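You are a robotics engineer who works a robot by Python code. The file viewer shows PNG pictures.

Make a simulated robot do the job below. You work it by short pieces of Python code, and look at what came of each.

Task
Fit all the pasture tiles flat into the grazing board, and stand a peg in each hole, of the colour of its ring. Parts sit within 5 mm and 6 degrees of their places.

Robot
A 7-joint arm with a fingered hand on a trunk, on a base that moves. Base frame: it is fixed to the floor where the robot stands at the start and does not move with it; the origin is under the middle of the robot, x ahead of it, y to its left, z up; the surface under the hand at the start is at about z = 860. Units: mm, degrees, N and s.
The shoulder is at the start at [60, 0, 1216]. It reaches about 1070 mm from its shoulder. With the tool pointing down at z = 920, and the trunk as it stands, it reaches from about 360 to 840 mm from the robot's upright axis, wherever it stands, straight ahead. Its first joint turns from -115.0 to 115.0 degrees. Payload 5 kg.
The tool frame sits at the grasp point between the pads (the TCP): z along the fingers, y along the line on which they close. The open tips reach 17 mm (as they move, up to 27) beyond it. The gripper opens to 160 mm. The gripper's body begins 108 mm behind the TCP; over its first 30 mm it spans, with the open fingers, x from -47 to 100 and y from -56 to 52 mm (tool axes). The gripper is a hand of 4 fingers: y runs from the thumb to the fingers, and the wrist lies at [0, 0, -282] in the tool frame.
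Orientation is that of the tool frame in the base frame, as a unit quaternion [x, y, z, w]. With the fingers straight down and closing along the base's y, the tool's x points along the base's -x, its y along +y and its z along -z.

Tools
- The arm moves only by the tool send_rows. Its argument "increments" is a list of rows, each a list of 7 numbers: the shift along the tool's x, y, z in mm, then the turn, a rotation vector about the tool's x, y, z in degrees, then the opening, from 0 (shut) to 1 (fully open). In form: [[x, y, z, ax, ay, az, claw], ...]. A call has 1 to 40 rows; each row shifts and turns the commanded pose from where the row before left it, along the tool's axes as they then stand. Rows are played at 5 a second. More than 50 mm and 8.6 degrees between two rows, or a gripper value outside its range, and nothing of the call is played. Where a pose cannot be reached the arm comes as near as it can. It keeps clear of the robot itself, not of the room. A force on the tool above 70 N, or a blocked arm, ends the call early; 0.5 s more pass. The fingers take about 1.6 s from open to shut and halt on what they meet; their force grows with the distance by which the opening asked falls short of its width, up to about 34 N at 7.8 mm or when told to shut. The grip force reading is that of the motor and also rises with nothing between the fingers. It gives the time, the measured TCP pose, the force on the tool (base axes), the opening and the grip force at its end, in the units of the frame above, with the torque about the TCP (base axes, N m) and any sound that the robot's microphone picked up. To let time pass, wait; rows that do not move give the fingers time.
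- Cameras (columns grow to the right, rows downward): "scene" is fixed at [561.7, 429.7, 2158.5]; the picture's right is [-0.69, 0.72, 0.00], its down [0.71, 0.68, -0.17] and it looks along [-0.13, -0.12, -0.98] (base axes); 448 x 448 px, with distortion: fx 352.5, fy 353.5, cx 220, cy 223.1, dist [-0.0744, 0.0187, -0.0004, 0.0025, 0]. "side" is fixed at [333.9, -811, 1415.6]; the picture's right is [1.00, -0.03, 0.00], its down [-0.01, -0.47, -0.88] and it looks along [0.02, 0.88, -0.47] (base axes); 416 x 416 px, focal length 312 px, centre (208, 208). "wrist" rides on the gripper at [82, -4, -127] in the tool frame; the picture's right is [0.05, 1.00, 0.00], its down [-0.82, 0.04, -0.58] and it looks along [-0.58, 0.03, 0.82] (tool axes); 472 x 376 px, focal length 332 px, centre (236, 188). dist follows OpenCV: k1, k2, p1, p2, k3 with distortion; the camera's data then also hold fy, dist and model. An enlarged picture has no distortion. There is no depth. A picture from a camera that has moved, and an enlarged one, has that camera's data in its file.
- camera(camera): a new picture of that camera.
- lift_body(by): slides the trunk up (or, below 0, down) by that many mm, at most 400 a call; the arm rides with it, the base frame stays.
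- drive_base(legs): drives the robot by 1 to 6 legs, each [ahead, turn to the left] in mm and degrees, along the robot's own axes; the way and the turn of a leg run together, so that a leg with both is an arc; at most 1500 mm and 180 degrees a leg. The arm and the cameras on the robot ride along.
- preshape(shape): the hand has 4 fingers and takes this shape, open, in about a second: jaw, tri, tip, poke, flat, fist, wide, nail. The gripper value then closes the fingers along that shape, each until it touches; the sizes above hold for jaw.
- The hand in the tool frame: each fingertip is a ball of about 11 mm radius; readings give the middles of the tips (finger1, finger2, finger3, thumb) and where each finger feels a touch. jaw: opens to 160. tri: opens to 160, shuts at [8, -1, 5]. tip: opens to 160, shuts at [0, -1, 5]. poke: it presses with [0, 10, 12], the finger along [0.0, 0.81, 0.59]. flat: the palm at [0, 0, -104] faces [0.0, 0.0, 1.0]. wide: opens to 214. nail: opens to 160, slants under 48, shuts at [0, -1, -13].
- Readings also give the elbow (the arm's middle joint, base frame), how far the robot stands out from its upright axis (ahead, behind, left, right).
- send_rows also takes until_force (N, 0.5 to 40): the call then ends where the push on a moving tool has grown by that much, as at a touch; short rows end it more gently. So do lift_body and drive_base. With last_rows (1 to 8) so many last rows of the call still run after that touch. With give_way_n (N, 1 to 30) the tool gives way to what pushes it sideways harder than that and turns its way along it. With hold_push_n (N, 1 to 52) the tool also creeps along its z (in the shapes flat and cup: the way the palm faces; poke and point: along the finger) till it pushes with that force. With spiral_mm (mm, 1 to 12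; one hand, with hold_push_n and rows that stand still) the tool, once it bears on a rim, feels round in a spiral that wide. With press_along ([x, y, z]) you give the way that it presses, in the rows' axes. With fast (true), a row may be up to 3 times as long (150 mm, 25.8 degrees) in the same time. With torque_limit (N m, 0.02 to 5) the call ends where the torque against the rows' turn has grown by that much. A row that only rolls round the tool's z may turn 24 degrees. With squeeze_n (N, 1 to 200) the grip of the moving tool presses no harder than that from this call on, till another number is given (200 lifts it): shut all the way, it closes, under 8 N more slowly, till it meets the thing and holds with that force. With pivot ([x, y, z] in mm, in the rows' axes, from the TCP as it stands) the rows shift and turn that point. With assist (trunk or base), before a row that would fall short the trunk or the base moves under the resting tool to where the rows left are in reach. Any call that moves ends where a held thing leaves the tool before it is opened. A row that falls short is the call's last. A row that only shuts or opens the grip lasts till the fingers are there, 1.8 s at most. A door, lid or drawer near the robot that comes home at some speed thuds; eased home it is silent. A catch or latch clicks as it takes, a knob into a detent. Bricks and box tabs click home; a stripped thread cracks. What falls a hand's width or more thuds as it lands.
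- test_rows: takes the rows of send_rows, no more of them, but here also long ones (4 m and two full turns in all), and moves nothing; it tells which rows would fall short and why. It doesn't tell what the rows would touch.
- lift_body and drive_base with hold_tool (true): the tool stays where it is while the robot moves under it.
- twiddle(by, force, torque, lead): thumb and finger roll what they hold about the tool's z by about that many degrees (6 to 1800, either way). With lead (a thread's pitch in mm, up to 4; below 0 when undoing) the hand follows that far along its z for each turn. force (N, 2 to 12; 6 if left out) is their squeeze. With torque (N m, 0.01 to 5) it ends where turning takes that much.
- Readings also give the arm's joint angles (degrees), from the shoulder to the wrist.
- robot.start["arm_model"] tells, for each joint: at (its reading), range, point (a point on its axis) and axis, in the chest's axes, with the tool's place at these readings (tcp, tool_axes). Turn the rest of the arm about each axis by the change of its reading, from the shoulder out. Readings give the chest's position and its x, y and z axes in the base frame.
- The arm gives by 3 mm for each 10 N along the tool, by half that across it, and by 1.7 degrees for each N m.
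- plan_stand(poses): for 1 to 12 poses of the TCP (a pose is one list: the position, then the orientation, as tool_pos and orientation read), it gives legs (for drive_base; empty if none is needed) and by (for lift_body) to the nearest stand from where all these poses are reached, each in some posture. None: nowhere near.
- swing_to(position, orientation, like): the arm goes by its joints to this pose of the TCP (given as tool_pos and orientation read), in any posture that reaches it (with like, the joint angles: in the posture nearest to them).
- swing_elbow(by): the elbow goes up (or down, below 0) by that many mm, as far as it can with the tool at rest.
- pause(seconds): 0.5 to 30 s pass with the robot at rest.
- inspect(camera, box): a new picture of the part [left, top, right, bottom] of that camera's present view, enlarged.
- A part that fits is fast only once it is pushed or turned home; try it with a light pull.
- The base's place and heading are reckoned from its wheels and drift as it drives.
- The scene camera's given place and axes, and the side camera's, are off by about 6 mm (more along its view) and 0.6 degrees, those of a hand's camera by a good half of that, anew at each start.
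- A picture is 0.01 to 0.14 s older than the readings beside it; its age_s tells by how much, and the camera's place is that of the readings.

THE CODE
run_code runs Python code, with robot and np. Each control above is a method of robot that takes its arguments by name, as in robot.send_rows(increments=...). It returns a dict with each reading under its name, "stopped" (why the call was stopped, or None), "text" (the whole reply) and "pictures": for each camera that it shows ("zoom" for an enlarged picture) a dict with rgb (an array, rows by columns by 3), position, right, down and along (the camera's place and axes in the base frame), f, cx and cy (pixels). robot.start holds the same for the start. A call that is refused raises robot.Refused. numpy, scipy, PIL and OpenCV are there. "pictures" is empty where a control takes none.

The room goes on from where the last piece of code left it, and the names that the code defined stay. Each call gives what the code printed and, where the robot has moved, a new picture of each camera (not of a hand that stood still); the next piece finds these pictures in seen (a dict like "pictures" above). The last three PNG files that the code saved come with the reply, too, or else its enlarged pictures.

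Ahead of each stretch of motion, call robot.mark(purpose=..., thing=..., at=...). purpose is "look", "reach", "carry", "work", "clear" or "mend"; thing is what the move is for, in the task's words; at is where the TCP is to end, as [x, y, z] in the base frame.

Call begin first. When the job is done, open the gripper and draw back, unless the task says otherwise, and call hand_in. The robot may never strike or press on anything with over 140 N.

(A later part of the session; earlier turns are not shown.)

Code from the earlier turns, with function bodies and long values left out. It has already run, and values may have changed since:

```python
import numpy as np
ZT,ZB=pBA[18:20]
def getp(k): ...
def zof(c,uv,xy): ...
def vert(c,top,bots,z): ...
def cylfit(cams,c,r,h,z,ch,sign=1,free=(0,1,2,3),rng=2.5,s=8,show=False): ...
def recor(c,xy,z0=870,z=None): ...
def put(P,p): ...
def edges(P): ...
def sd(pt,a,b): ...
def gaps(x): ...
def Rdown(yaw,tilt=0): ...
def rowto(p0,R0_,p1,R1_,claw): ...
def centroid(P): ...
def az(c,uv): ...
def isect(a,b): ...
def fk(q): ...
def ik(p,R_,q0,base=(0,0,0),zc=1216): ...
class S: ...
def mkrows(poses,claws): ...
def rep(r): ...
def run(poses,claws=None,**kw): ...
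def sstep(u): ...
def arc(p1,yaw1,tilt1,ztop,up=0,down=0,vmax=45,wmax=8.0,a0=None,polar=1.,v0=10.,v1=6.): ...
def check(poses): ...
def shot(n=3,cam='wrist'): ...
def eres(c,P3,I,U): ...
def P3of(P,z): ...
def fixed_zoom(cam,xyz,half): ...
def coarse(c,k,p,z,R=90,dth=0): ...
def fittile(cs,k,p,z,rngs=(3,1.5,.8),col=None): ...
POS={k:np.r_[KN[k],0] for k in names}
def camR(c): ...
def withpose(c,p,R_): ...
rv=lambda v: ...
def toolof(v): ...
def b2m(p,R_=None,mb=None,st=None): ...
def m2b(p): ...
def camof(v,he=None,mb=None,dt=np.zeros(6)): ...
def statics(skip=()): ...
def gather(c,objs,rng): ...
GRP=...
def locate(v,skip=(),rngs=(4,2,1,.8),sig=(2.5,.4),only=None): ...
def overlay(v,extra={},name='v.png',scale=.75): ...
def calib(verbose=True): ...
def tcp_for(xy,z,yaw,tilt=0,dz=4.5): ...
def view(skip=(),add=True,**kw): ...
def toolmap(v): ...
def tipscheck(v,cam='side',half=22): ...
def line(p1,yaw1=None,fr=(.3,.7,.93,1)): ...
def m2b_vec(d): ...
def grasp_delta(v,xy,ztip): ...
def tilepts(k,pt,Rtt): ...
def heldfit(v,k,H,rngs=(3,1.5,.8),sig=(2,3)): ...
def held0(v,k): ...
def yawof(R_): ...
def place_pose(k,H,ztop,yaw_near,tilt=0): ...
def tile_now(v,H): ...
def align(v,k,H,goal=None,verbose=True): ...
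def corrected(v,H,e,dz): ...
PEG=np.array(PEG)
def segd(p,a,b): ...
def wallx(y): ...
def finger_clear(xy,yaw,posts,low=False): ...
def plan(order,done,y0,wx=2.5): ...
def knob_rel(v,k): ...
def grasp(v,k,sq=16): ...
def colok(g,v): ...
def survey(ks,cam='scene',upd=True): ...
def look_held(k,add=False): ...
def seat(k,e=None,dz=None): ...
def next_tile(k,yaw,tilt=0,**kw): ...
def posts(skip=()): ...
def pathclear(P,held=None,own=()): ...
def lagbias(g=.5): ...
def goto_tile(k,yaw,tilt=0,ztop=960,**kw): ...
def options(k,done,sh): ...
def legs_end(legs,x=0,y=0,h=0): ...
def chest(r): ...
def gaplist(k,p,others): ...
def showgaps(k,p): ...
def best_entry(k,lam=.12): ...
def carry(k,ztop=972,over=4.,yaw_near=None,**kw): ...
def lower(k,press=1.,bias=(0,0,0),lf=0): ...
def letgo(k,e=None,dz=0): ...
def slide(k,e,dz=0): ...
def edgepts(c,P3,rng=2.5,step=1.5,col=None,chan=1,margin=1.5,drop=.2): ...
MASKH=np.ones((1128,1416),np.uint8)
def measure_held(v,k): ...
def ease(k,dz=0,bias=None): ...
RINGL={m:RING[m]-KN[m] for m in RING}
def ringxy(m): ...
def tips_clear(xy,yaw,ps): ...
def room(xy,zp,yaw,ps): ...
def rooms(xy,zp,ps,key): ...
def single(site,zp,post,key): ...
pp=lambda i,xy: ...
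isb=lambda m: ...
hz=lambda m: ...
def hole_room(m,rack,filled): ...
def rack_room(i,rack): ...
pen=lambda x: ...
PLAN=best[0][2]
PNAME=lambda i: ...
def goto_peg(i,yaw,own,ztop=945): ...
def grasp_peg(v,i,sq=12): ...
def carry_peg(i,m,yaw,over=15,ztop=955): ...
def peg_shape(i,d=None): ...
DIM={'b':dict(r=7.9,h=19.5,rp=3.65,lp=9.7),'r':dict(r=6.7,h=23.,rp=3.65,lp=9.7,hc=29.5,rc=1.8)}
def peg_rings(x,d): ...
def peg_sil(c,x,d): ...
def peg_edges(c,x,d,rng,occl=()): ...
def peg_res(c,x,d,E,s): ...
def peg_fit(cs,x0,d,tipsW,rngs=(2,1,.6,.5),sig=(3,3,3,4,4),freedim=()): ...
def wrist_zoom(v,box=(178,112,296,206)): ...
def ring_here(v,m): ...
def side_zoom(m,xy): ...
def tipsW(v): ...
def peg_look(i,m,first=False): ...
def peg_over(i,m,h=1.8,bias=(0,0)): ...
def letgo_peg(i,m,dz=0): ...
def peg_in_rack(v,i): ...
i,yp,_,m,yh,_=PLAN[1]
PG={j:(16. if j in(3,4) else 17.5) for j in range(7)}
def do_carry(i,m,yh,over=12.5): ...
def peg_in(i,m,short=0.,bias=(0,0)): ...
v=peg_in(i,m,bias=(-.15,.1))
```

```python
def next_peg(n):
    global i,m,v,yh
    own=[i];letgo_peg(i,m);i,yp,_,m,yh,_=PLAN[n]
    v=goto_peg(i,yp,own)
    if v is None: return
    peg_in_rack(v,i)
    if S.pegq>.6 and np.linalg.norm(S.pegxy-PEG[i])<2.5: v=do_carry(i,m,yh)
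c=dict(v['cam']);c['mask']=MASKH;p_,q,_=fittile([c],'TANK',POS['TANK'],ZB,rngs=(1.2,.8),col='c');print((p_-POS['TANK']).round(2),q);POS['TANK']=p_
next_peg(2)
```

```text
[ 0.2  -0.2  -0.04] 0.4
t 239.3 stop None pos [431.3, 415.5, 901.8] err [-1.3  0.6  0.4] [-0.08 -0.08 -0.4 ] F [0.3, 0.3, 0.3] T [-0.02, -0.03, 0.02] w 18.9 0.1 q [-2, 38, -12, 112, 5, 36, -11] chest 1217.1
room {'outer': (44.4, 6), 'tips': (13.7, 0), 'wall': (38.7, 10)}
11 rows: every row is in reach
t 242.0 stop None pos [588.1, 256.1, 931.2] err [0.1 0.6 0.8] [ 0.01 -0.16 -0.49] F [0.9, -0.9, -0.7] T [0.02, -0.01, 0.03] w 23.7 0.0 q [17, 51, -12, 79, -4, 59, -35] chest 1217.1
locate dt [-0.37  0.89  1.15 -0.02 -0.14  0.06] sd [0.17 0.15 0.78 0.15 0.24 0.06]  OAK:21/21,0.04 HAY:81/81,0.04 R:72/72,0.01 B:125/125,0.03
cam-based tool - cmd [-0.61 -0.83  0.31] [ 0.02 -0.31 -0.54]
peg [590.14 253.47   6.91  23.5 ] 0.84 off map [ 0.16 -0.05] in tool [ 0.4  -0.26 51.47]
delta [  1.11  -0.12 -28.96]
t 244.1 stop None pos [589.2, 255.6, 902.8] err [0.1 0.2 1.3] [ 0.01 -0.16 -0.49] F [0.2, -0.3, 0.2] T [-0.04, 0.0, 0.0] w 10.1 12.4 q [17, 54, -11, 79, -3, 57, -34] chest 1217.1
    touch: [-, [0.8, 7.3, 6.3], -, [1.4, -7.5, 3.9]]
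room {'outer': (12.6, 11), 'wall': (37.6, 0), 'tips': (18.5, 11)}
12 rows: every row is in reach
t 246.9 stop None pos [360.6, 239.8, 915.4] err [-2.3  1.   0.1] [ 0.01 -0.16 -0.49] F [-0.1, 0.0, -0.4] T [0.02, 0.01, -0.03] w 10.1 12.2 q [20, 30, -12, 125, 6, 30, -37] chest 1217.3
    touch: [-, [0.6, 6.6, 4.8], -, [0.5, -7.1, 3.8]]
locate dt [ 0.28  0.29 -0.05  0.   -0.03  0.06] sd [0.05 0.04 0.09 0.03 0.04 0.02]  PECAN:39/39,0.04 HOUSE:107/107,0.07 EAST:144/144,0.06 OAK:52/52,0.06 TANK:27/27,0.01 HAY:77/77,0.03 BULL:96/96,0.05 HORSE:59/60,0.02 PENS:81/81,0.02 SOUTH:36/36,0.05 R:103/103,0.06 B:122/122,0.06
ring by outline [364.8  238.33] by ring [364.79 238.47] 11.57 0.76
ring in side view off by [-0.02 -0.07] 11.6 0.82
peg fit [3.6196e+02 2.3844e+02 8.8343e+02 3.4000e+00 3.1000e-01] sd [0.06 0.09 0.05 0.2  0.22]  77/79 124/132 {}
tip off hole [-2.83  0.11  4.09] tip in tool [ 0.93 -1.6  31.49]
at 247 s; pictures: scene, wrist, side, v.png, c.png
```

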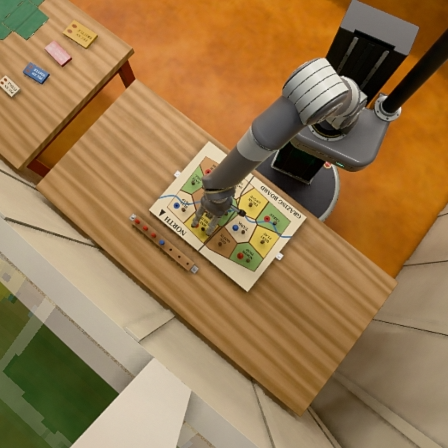

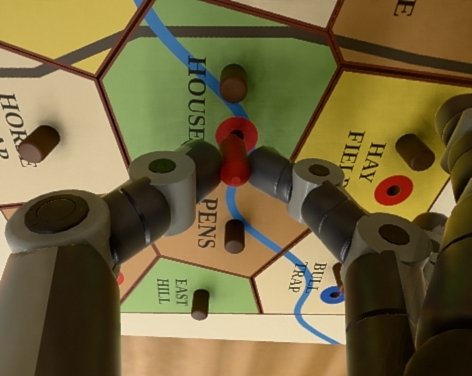

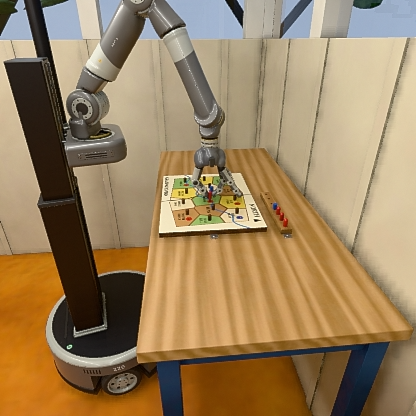

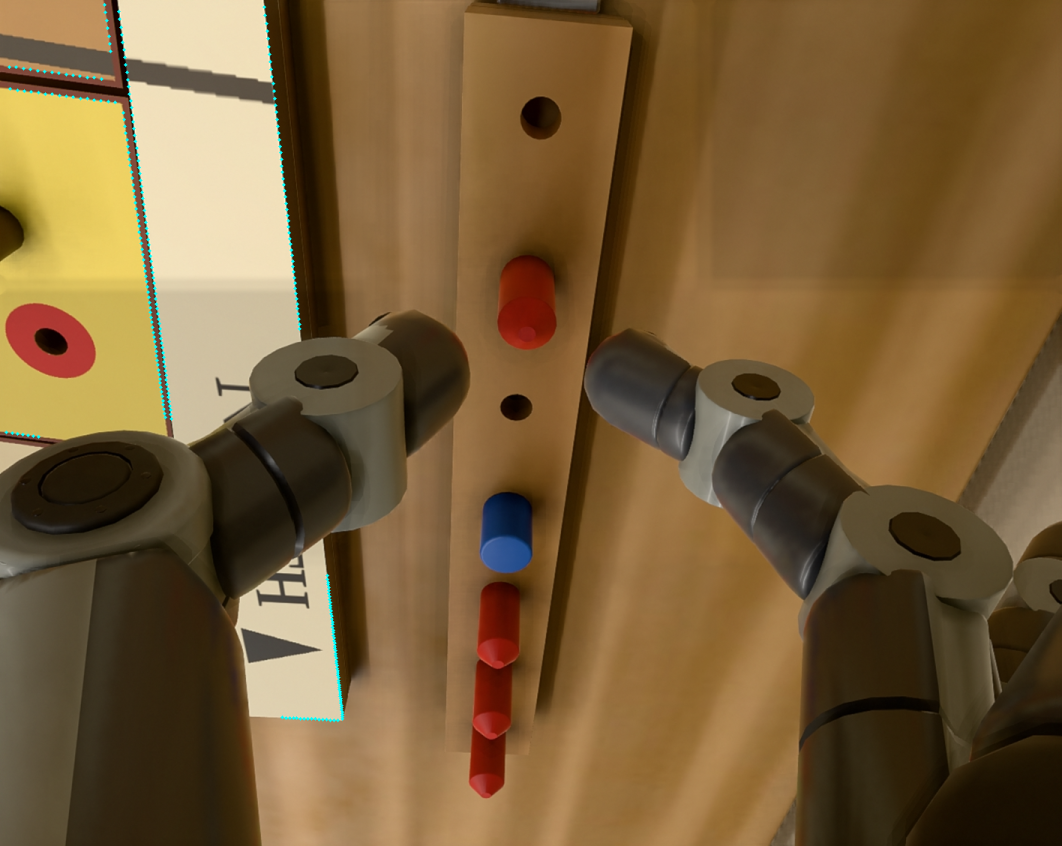

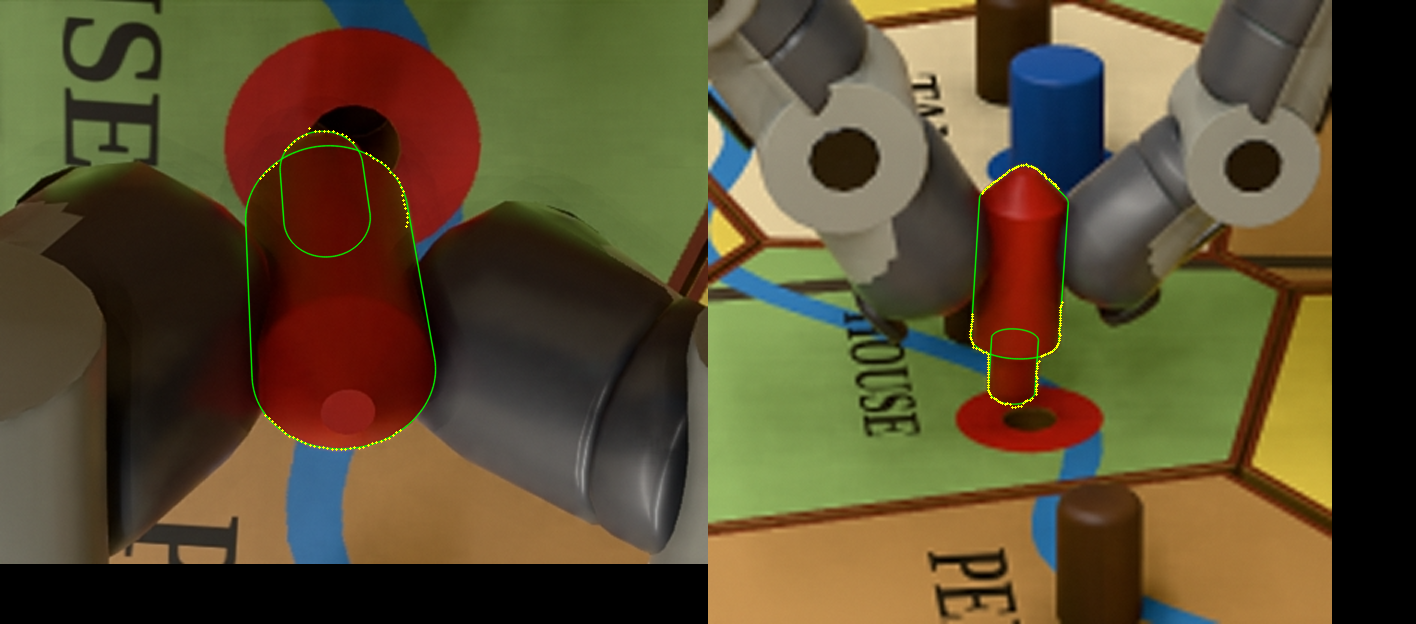

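```python
def finish_peg(bias=(-.5,0),lim=1.):
    global v
    v=peg_over(i,m,h=1.6,bias=bias)
    if np.hypot(*S.tip[:2])<lim: v=peg_in(i,m,bias=(-.2,0))
finish_peg((-.7,0))
```

```text
t 247.8 stop None pos [364.1, 238.9, 912.4] err [-1.   0.2 -0.5] [ 0.01 -0.16 -0.49] F [-0.2, -0.2, -0.2] T [-0.03, 0.01, 0.0] w 10.1 11.5 q [20, 30, -11, 124, 6, 30, -37] chest 1217.3
    touch: [-, [1.0, 6.9, 4.3], -, [0.5, -7.4, 3.9]]
locate dt [-0.61  0.25 -0.7  -0.08  0.01  0.06] sd [0.05 0.04 0.08 0.03 0.04 0.02]  PECAN:36/36,0.04 HOUSE:107/107,0.07 EAST:118/118,0.05 OAK:53/53,0.06 TANK:26/26,0.01 HAY:78/78,0.03 BULL:100/100,0.06 HORSE:59/59,0.02 PENS:82/82,0.01 SOUTH:29/29,0.05 R:103/103,0.06 B:120/120,0.06
ring by outline [364.79 238.33] by ring [364.79 238.47] 11.57 0.64
ring in side view off by [-0.01 -0.08] 11.59 0.87
peg fit [3.6524e+02 2.3842e+02 8.8088e+02 3.4300e+00 2.3000e-01] sd [0.07 0.09 0.04 0.2  0.21]  72/75 124/130 {}
tip off hole [0.46 0.1  1.54] tip in tool [ 0.97 -1.62 31.47]
t 249.5 stop None pos [363.5, 239.2, 901.1] err [-0.9  0.6 -0.4] [ 0.01 -0.16 -0.49] F [-0.1, 0.3, 0.3] T [0.01, 0.01, -0.05] w 10.1 12.0 q [20, 32, -11, 124, 7, 28, -37] chest 1217.3
    touch: [-, [0.9, 6.6, 5.3], -, [0.7, -6.6, 3.4]]
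locate dt [ 0.13 -0.47  0.35 -0.05 -0.1   0.04] sd [0.05 0.05 0.08 0.02 0.04 0.02]  PECAN:32/32,0.02 HOUSE:111/111,0.16 EAST:130/130,0.05 OAK:50/50,0.06 TANK:32/32,0.02 HAY:59/59,0.04 BULL:99/99,0.04 HORSE:49/50,0.02 PENS:108/108,0.02 SOUTH:31/31,0.06 R:99/99,0.07 B:118/118,0.06
ring by outline [364.98 238.5 ] by ring [365.01 238.71] 11.51 0.47
ring in side view off by [ 0.08 -0.1 ] 11.59 0.79
peg fit [365.14 237.82 869.82   2.66   2.35] sd [0.14 0.17 0.08 0.37 0.37]  55/74 42/62 {}
tip off hole [ 0.16 -0.68 -9.51] tip in tool [-0.13 -1.32 31.27]
at 249 s; pictures: scene, wrist, side, c.png
```

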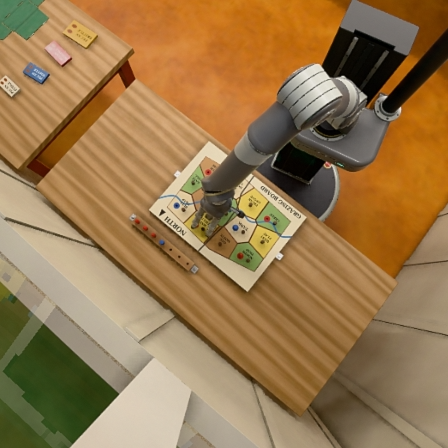

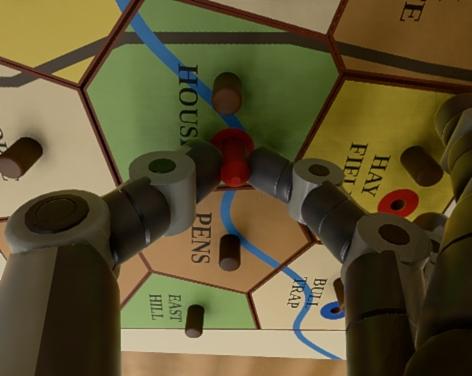

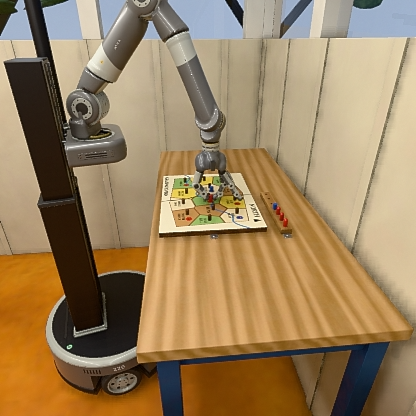

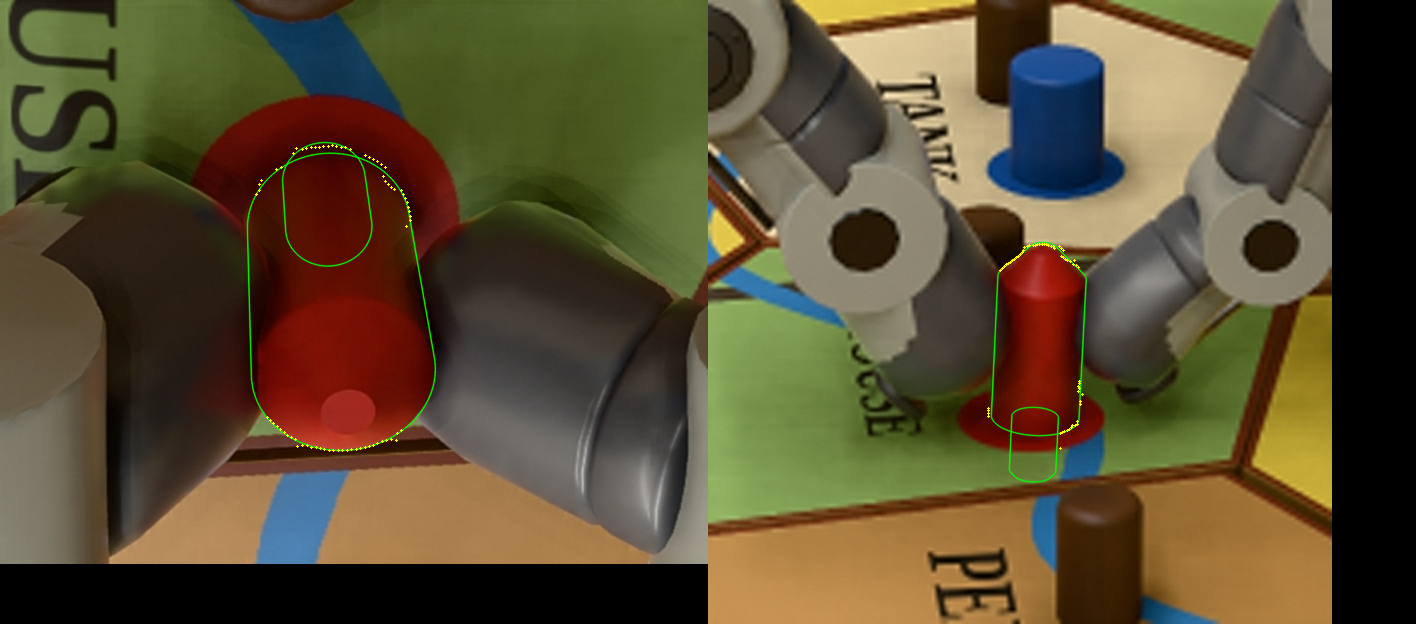

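```python
def refresh(m):
    c=dict(S.v['cam']);c['mask']=MASKH;p_,q,_=fittile([c],m,POS[m],ZB,rngs=(1.2,.8),col=GRP[m]);print(m,'shifted',(p_-POS[m]).round(2),q)
    if q>.3: POS[m]=p_
def carry_peg(i,m,yaw,over=15,ztop=955):
    xy=put(RINGL[m][None],POS[m])[0]+[.8,0];p1=tcp_for(xy,ZB+PG[i]+over,yaw,0,dz=5)
    P=arc(p1,yaw,0,ztop,up=24,down=14,polar=0,v0=4)
    if pathclear(P,held=i)<4 or not check(P): return None
    robot.mark(purpose='carry',thing=PNAME(i),at=[float(x) for x in p1-[0,0,over]]);return run(P)
refresh(m);next_peg(3)
```

```text
HOUSE shifted [0.07 0.26 0.12] 0.47
t 250.8 stop None pos [363.5, 239.3, 901.2] err [-0.9  0.7 -0.3] [ 0.09 -0.24 -0.49] F [-0.3, -0.8, -0.4] T [0.05, 0.02, -0.01] w 18.6 0.1 q [20, 32, -11, 124, 7, 28, -37] chest 1217.3
room {'outer': (10.3, 0), 'tips': (16.5, 0), 'wall': (37.4, 11)}
12 rows: every row is in reach
t 253.6 stop None pos [597.4, 95.1, 932.8] err [-2.6 -0.8  2.4] [ 0.25 -0.06 -0.08] F [-0.5, -0.1, -0.4] T [-0.01, 0.0, 0.0] w 23.4 0.1 q [31, 58, -11, 65, -7, 68, -53] chest 1217.3
locate dt [ 0.55  0.84  0.23 -0.24 -0.15 -0.03] sd [0.18 0.42 0.6  0.21 0.24 0.13]  BULL:38/38,0.07 R:41/41,0.02 B:88/88,0.02
cam-based tool - cmd [-2.23 -1.23  3.9 ] [ 0.17 -0.22 -0.02]
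peg [601.23  93.76   6.88  23.5 ] 0.77 off map [ 0.31 -0.03] in tool [ 0.77  0.7  54.14]
delta [  1.97   0.37 -31.63]
t 256.2 stop None pos [600.4, 96.8, 899.8] err [-1.5  0.5  1. ] [ 0.17 -0.15 -0.08] F [-0.2, 0.5, -0.1] T [0.0, -0.01, 0.04] w 10.2 12.0 q [32, 60, -11, 65, -6, 65, -52] chest 1217.3
    touch: [-, [-0.1, 5.3, 5.8], -, [-0.2, -8.5, 3.9]]
room {'outer': (19.9, 10), 'wall': (35.4, 1), 'tips': (19.3, 10)}
11 rows: every row is in reach
t 258.8 stop None pos [462.4, 216.7, 915.3] err [-1.3 -1.  -0.1] [ 0.25 -0.06 -0.08] F [0.6, -0.9, -0.2] T [-0.01, -0.02, 0.01] w 10.1 11.9 q [21, 39, -11, 106, 2, 42, -42] chest 1217.4
    touch: [-, [-0.2, 6.6, 6.2], -, [-0.6, -8.4, 4.0]]
locate dt [-0.42 -0.67 -0.31  0.01  0.04 -0.01] sd [0.06 0.07 0.09 0.03 0.06 0.02]  HOUSE:59/59,0.11 HAY:123/123,0.05 BULL:123/123,0.06 PENS:50/50,0.03 R:160/160,0.03 B:202/202,0.04
ring by outline [464.56 216.4 ] by ring [464.57 216.44] 11.5 0.78
ring in side view off by [ 0.03 -0.15] 11.52 0.89
peg fit [ 4.6368e+02  2.1654e+02  8.8462e+02  1.6000e+00 -3.0000e-01] sd [0.07 0.1  0.05 0.21 0.26]  65/68 113/116 {}
tip off hole [-0.89  0.14  5.28] tip in tool [ 0.43 -1.39 30.35]
at 259 s; pictures: scene, wrist, side, v.png, c.png
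```

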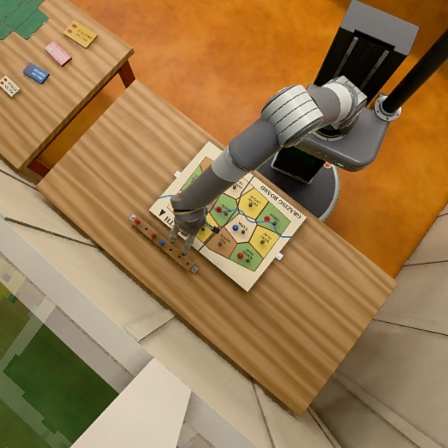

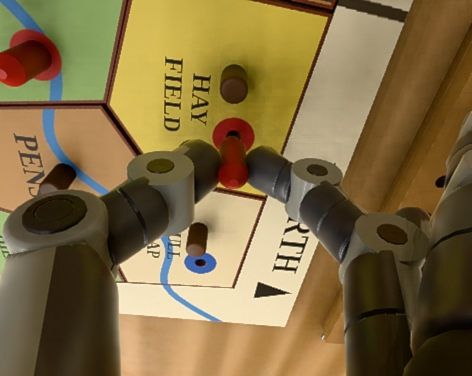

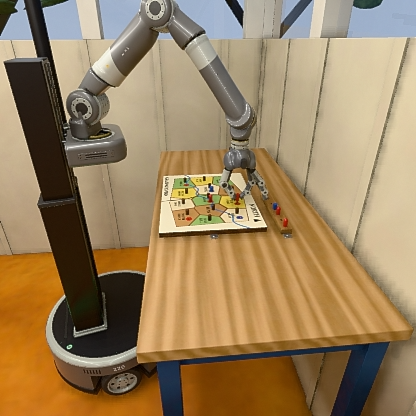

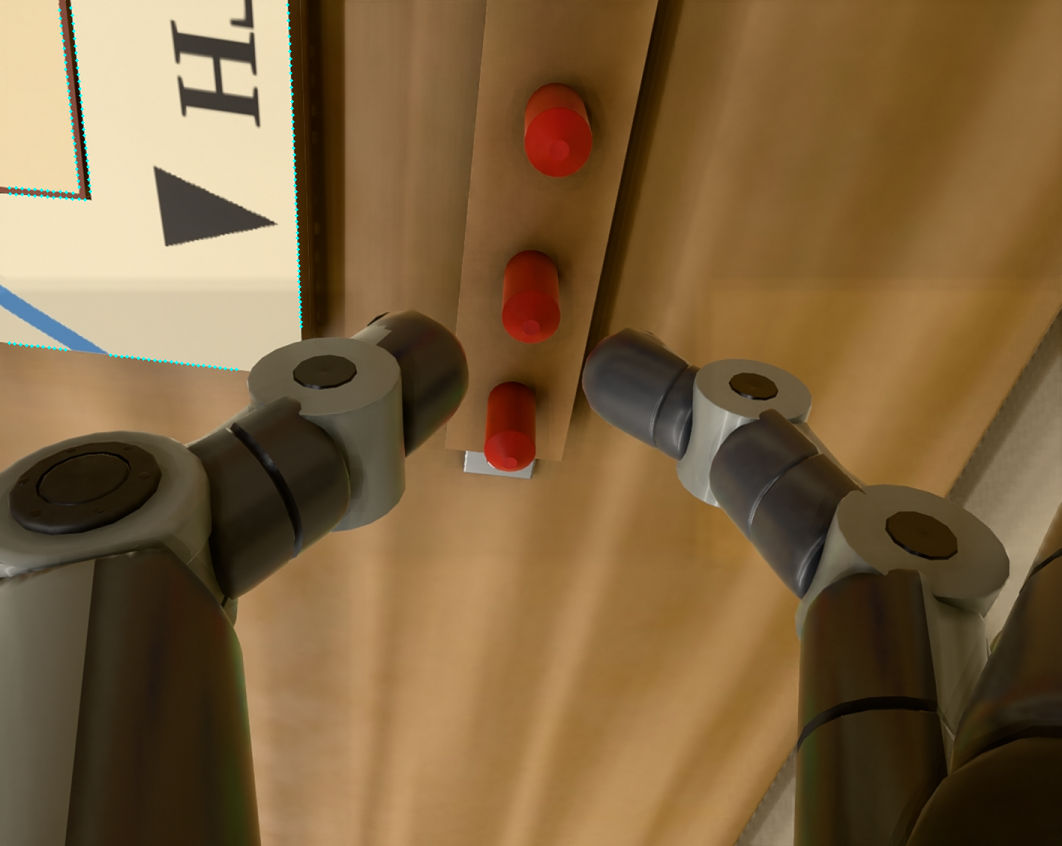

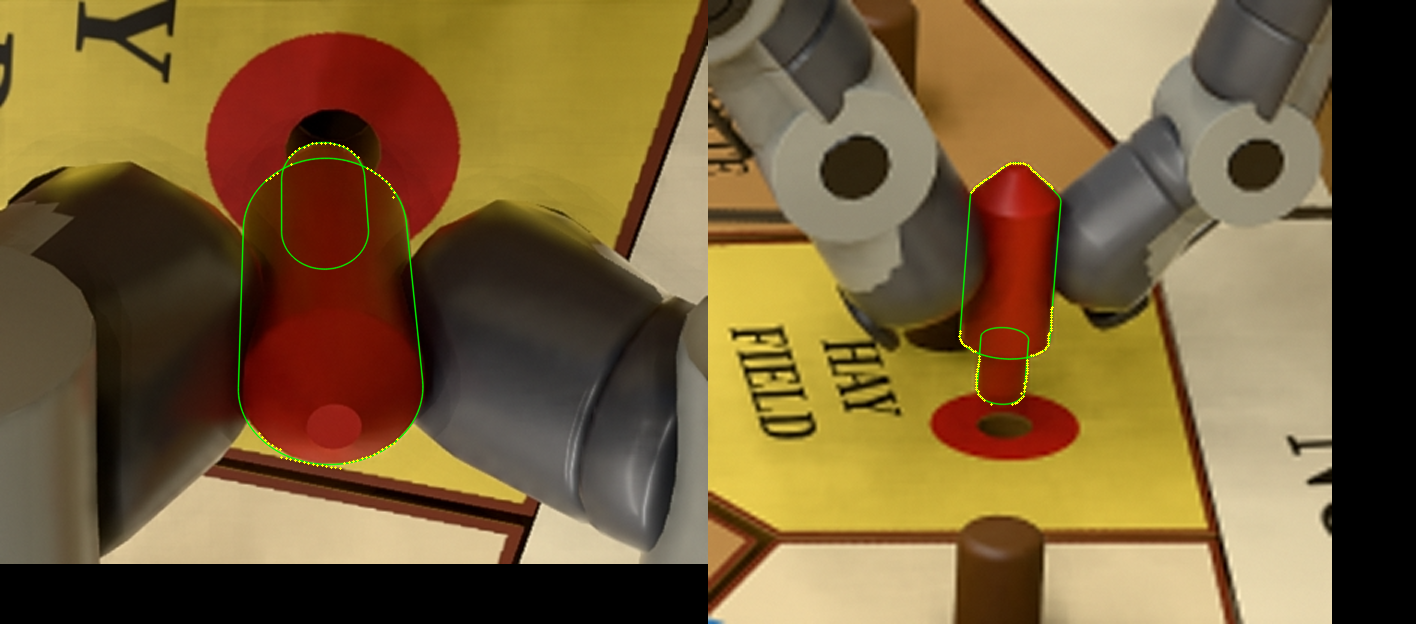

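```python
print(i,m,S.tip,S.p,S.yaw)
finish_peg((-.6,0))
```

```text
1 HAY [-0.88899668  0.13908427  5.28124588] [463.67812636 217.73335826 915.39859012] -81.0
t 259.7 stop None pos [462.9, 219.3, 911.9] err [-1.1  1.7  0.2] [ 0.17 -0.15 -0.08] F [-0.1, 0.2, -0.9] T [-0.05, -0.01, -0.02] w 10.1 12.0 q [21, 40, -11, 106, 2, 42, -42] chest 1217.4
    touch: [-, [-0.3, 6.3, 6.4], -, [-0.3, -7.9, 4.2]]
locate dt [-0.05 -0.14  0.    0.02 -0.08  0.06] sd [0.06 0.07 0.08 0.03 0.06 0.02]  HOUSE:57/57,0.12 HAY:133/133,0.05 BULL:122/122,0.06 PENS:48/48,0.04 R:159/159,0.03 B:204/204,0.04
ring by outline [464.57 216.4 ] by ring [464.56 216.49] 11.48 0.63
ring in side view off by [ 0.02 -0.15] 11.52 0.88
peg fit [ 4.6422e+02  2.1719e+02  8.8193e+02  1.8400e+00 -1.3000e-01] sd [0.07 0.09 0.05 0.22 0.22]  66/67 113/120 {}
tip off hole [-0.34  0.79  2.59] tip in tool [ 0.47 -1.42 30.34]
t 261.6 stop None pos [461.7, 218.4, 899.8] err [-2.4  1.6  0.5] [ 0.17 -0.15 -0.08] F [-0.4, -0.3, -0.6] T [0.01, 0.02, -0.04] w 10.1 11.3 q [21, 41, -11, 105, 3, 40, -42] chest 1217.4
    touch: [-, [0.7, 6.1, 5.7], -, [-0.1, -7.1, 3.6]]
locate dt [ 0.85 -0.07 -0.4  -0.14 -0.11  0.02] sd [0.06 0.09 0.1  0.03 0.06 0.02]  HOUSE:54/54,0.14 HAY:80/116,0.27 BULL:125/125,0.06 PENS:41/41,0.02 R:160/160,0.04 B:208/208,0.03
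ring by outline [464.08 215.77] by ring [464.06 215.89] 11.46 0.43
ring in side view off by [-0.02 -0.13] 11.5 0.73
peg fit [463.94 214.47 869.41   1.38   2.83] sd [0.13 0.13 0.07 0.31 0.28]  63/70 47/60 {}
tip off hole [-0.14 -1.3  -9.93] tip in tool [-1.07 -1.45 30.33]
at 262 s; pictures: scene, wrist, side, c.png
```

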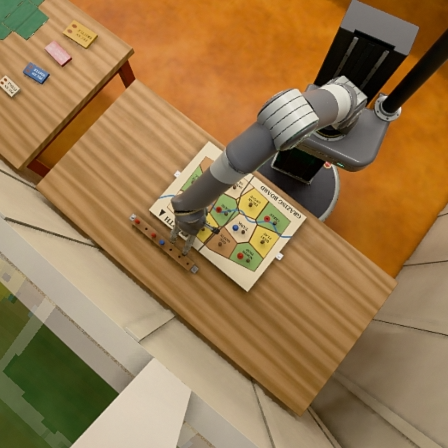

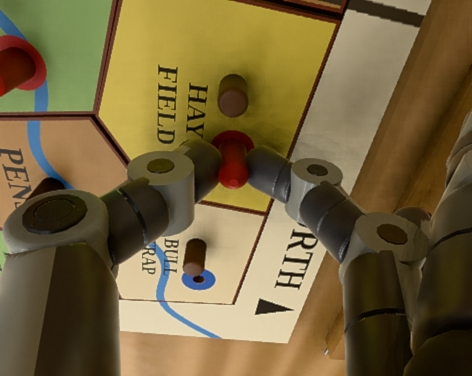

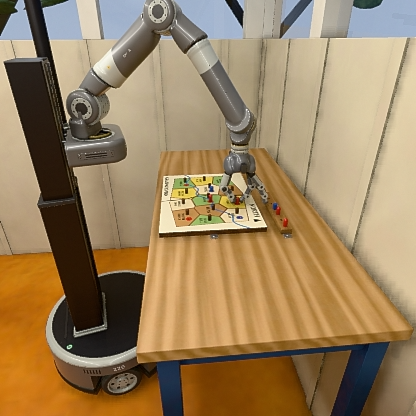

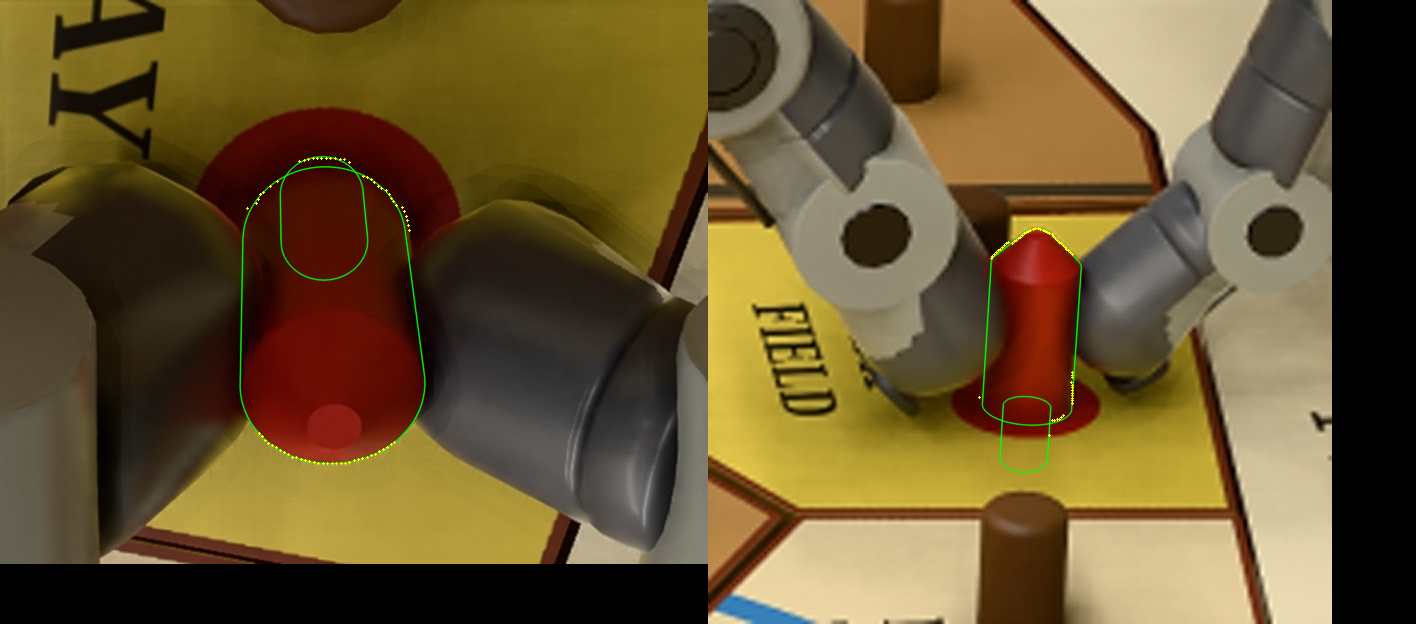

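```python
refresh(m); next_peg(4)
```

```text
HAY shifted [-0.27 -0.66 -0.47] 0.58
t 262.9 stop None pos [461.7, 218.3, 899.8] err [-2.4  1.5  0.5] [ 0.17 -0.15 -0.08] F [-0.4, -0.1, -0.5] T [0.03, -0.03, -0.01] w 18.2 0.0 q [21, 41, -11, 105, 3, 40, -42] chest 1217.4
room {'outer': (14.2, 0), 'tips': (17.4, 0), 'wall': (37.3, 8)}
9 rows: every row is in reach
t 265.1 stop None pos [592.8, 176.3, 924.6] err [-1.3  1.   1.7] [-0.07 -0.09 -0.08] F [-0.1, 0.2, 0.8] T [0.0, 0.02, -0.02] w 25.8 0.0 q [24, 54, -12, 74, -5, 62, -46] chest 1217.4
locate dt [ 1.1   0.34 -1.27  0.05 -0.1   0.  ] sd [0.19 0.4  0.79 0.25 0.29 0.13]  HAY:34/34,0.02 BULL:54/54,0.02 R:70/70,0.01 B:52/52,0.02
cam-based tool - cmd [-2.31  0.26  3.3 ] [-0.26 -0.21 -0.16]
peg [595.57 173.9    7.68  20.  ] 0.91 off map [-0.01  0.65] in tool [ 6.600e-01 -1.000e-02  4.453e+01]
delta [  1.17   0.06 -23.53]
t 267.3 stop None pos [595.0, 176.5, 900.9] err [-0.3  1.1  1.5] [-0.15 -0.17 -0.08] F [-1.1, -0.2, 0.0] T [-0.02, 0.0, 0.03] w 13.1 11.6 q [24, 56, -11, 74, -4, 60, -45] chest 1217.4
    touch: [-, [-0.3, 6.7, 6.0], -, [0.7, -8.8, 4.5]]
room {'outer': (18.8, 9), 'wall': (36.1, 1), 'tips': (19.0, 9)}
10 rows: every row is in reach
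t 269.7 stop None pos [460.0, 115.3, 915.3] err [-1.4  0.1  1.4] [-0.15 -0.17  0.08] F [-0.3, 0.5, -0.1] T [-0.02, -0.01, 0.03] w 14.2 12.3 q [32, 42, -11, 100, 0, 45, -52] chest 1217.4
    touch: [-, [-0.8, 6.4, 4.3], -, [0.0, -8.4, 3.2]]
locate dt [ 0.15 -0.16  0.67 -0.1  -0.12 -0.07] sd [0.07 0.09 0.07 0.07 0.08 0.05]  EAST:102/102,0.05 HAY:10/10,0.04 BULL:114/114,0.03 PENS:57/57,0.01 R:97/97,0.04 B:117/117,0.03
ring by outline [461.65 113.89] by ring [461.59 113.81] 11.56 0.74
ring in side view off by [-0.08 -0.07] 11.56 0.9
peg fit [460.88 112.7  885.74   1.28   1.71] sd [0.08 0.16 0.05 0.34 0.46]  65/69 113/122 {}
tip off hole [-0.76 -1.19  6.4 ] tip in tool [-0.47 -1.38 29.68]
at 270 s; pictures: scene, wrist, side, v.png, c.png
```

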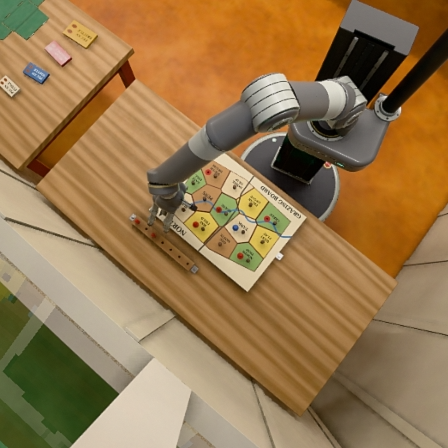

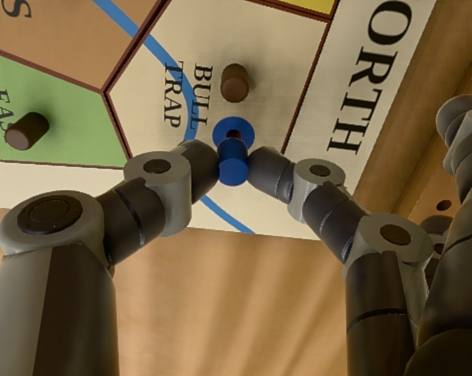

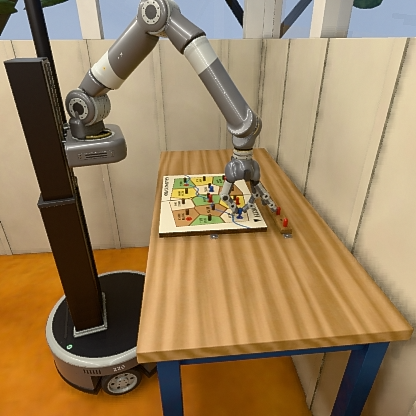

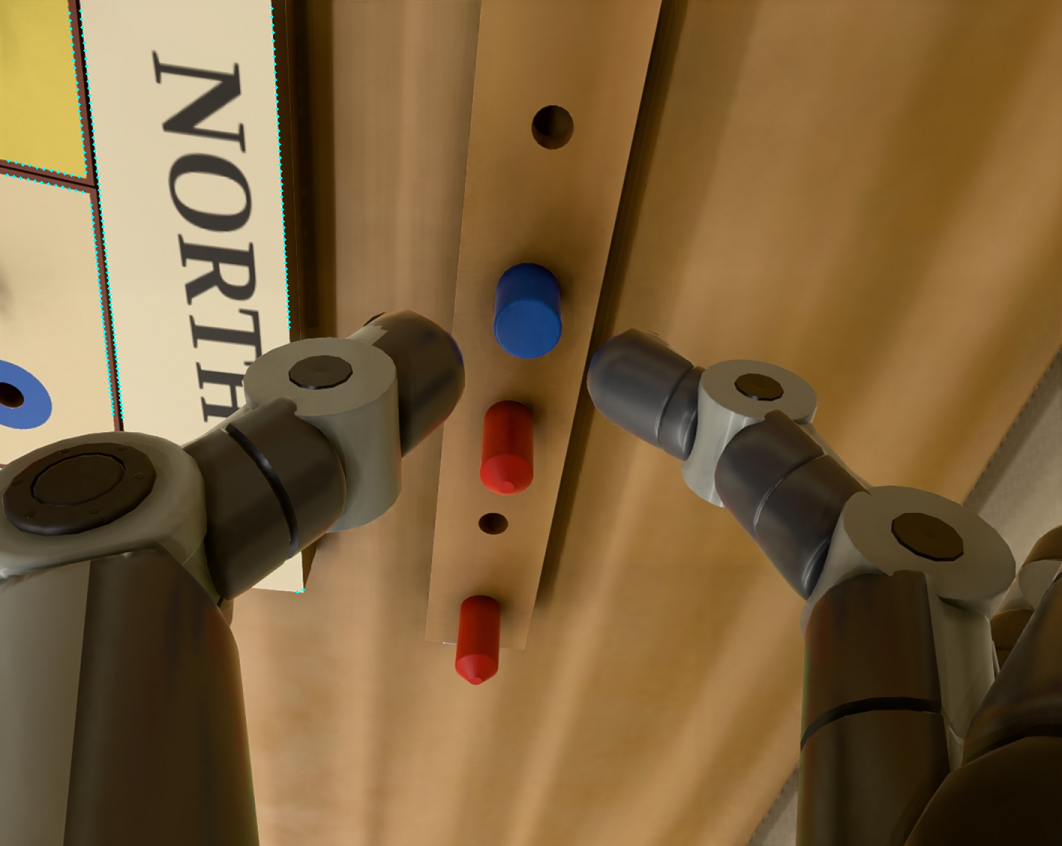

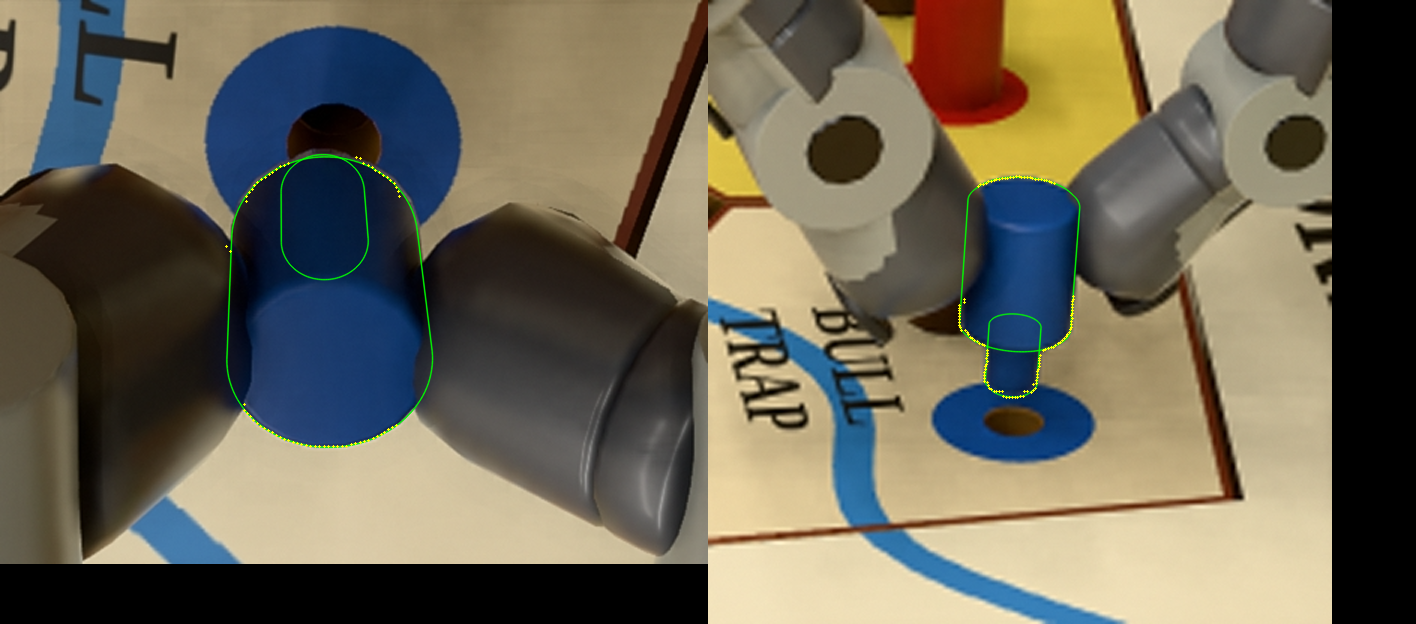

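```python
finish_peg((-.6,-.3))
```

```text
t 270.6 stop None pos [460.9, 115.4, 911.5] err [-0.6 -0.6  2.4] [-0.15 -0.17 -0.08] F [0.1, 0.3, -0.6] T [-0.04, -0.01, -0.02] w 14.2 11.9 q [32, 42, -11, 100, 0, 44, -51] chest 1217.4
    touch: [-, [0.2, 7.3, 5.2], -, [0.1, -8.5, 3.1]]
locate dt [-1.21  0.04  0.2  -0.09 -0.06 -0.04] sd [0.06 0.08 0.07 0.06 0.08 0.05]  EAST:97/97,0.05 HAY:15/15,0.03 BULL:116/116,0.03 PENS:57/57,0.01 R:99/99,0.04 B:123/123,0.03
ring by outline [461.65 113.9 ] by ring [461.59 113.83] 11.56 0.62
ring in side view off by [-0.08 -0.08] 11.56 0.89
peg fit [4.6056e+02 1.1422e+02 8.8093e+02 1.2200e+00 6.1000e-01] sd [0.12 0.22 0.06 0.44 0.6 ]  62/69 106/116 {}
tip off hole [-1.09  0.32  1.6 ] tip in tool [-0.   -1.26 29.67]
at 271 s; pictures: scene, wrist, side, c.png
```

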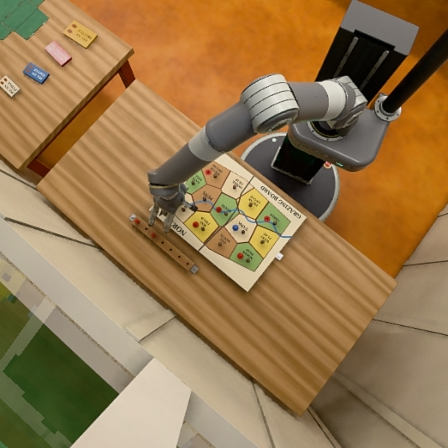

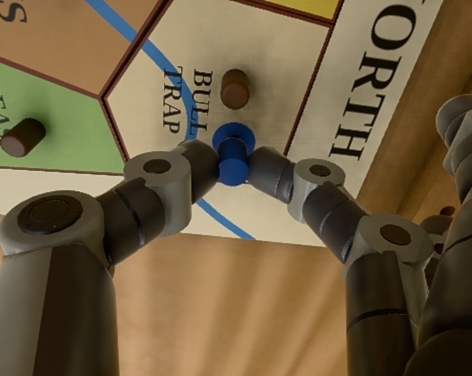

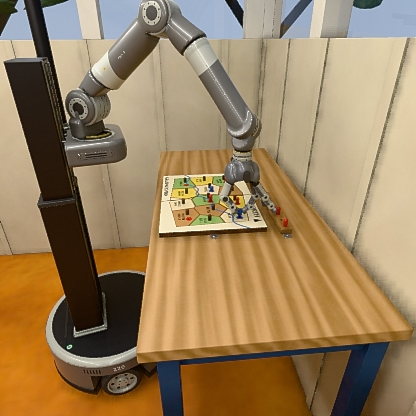

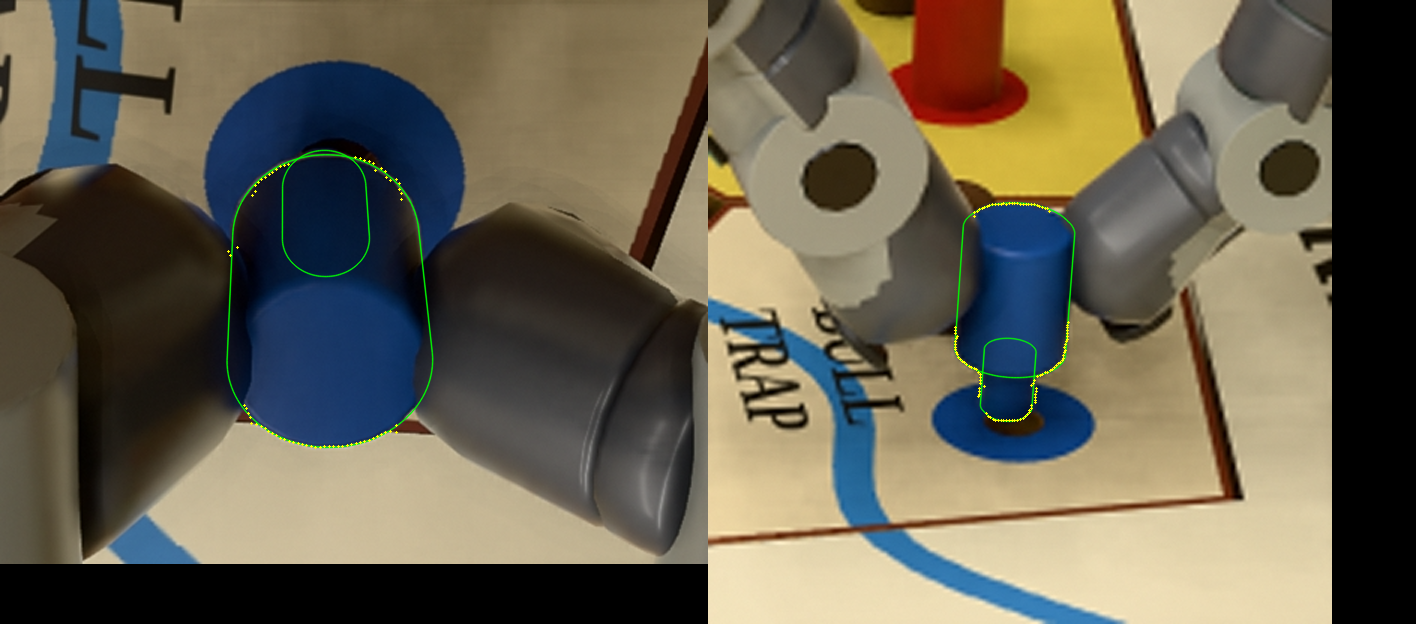

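```python
v=peg_in(i,m,short=.3,bias=(-.1,0))
```

```text
t 272.4 stop None pos [461.6, 115.5, 899.1] err [-0.9 -0.2  1.1] [-0.15 -0.17 -0.08] F [0.2, 1.2, 1.0] T [0.0, -0.05, -0.03] w 14.3 12.7 q [32, 44, -10, 100, 0, 43, -51] chest 1217.4
    touch: [-, [0.5, 7.1, 5.7], -, [-0.5, -8.7, 2.9]]
locate dt [-0.57 -0.46  1.07 -0.12 -0.19  0.05] sd [0.06 0.07 0.08 0.07 0.08 0.06]  EAST:90/90,0.05 HAY:17/17,0.04 BULL:71/131,0.28 PENS:53/53,0.03 R:105/105,0.04 B:129/129,0.03
ring by outline [462.41 113.8 ] by ring [462.36 113.68] 11.65 0.43
ring in side view off by [-0.04 -0.03] 11.61 0.66
peg fit [4.6261e+02 1.1377e+02 8.6940e+02 5.5000e-01 6.8000e-01] sd [0.18 0.21 0.06 0.56 0.58]  60/63 58/65 {}
tip off hole [ 0.2  -0.03 -9.93] tip in tool [-0.1 -1.1 29.6]
at 272 s; pictures: scene, wrist, side, c.png
```

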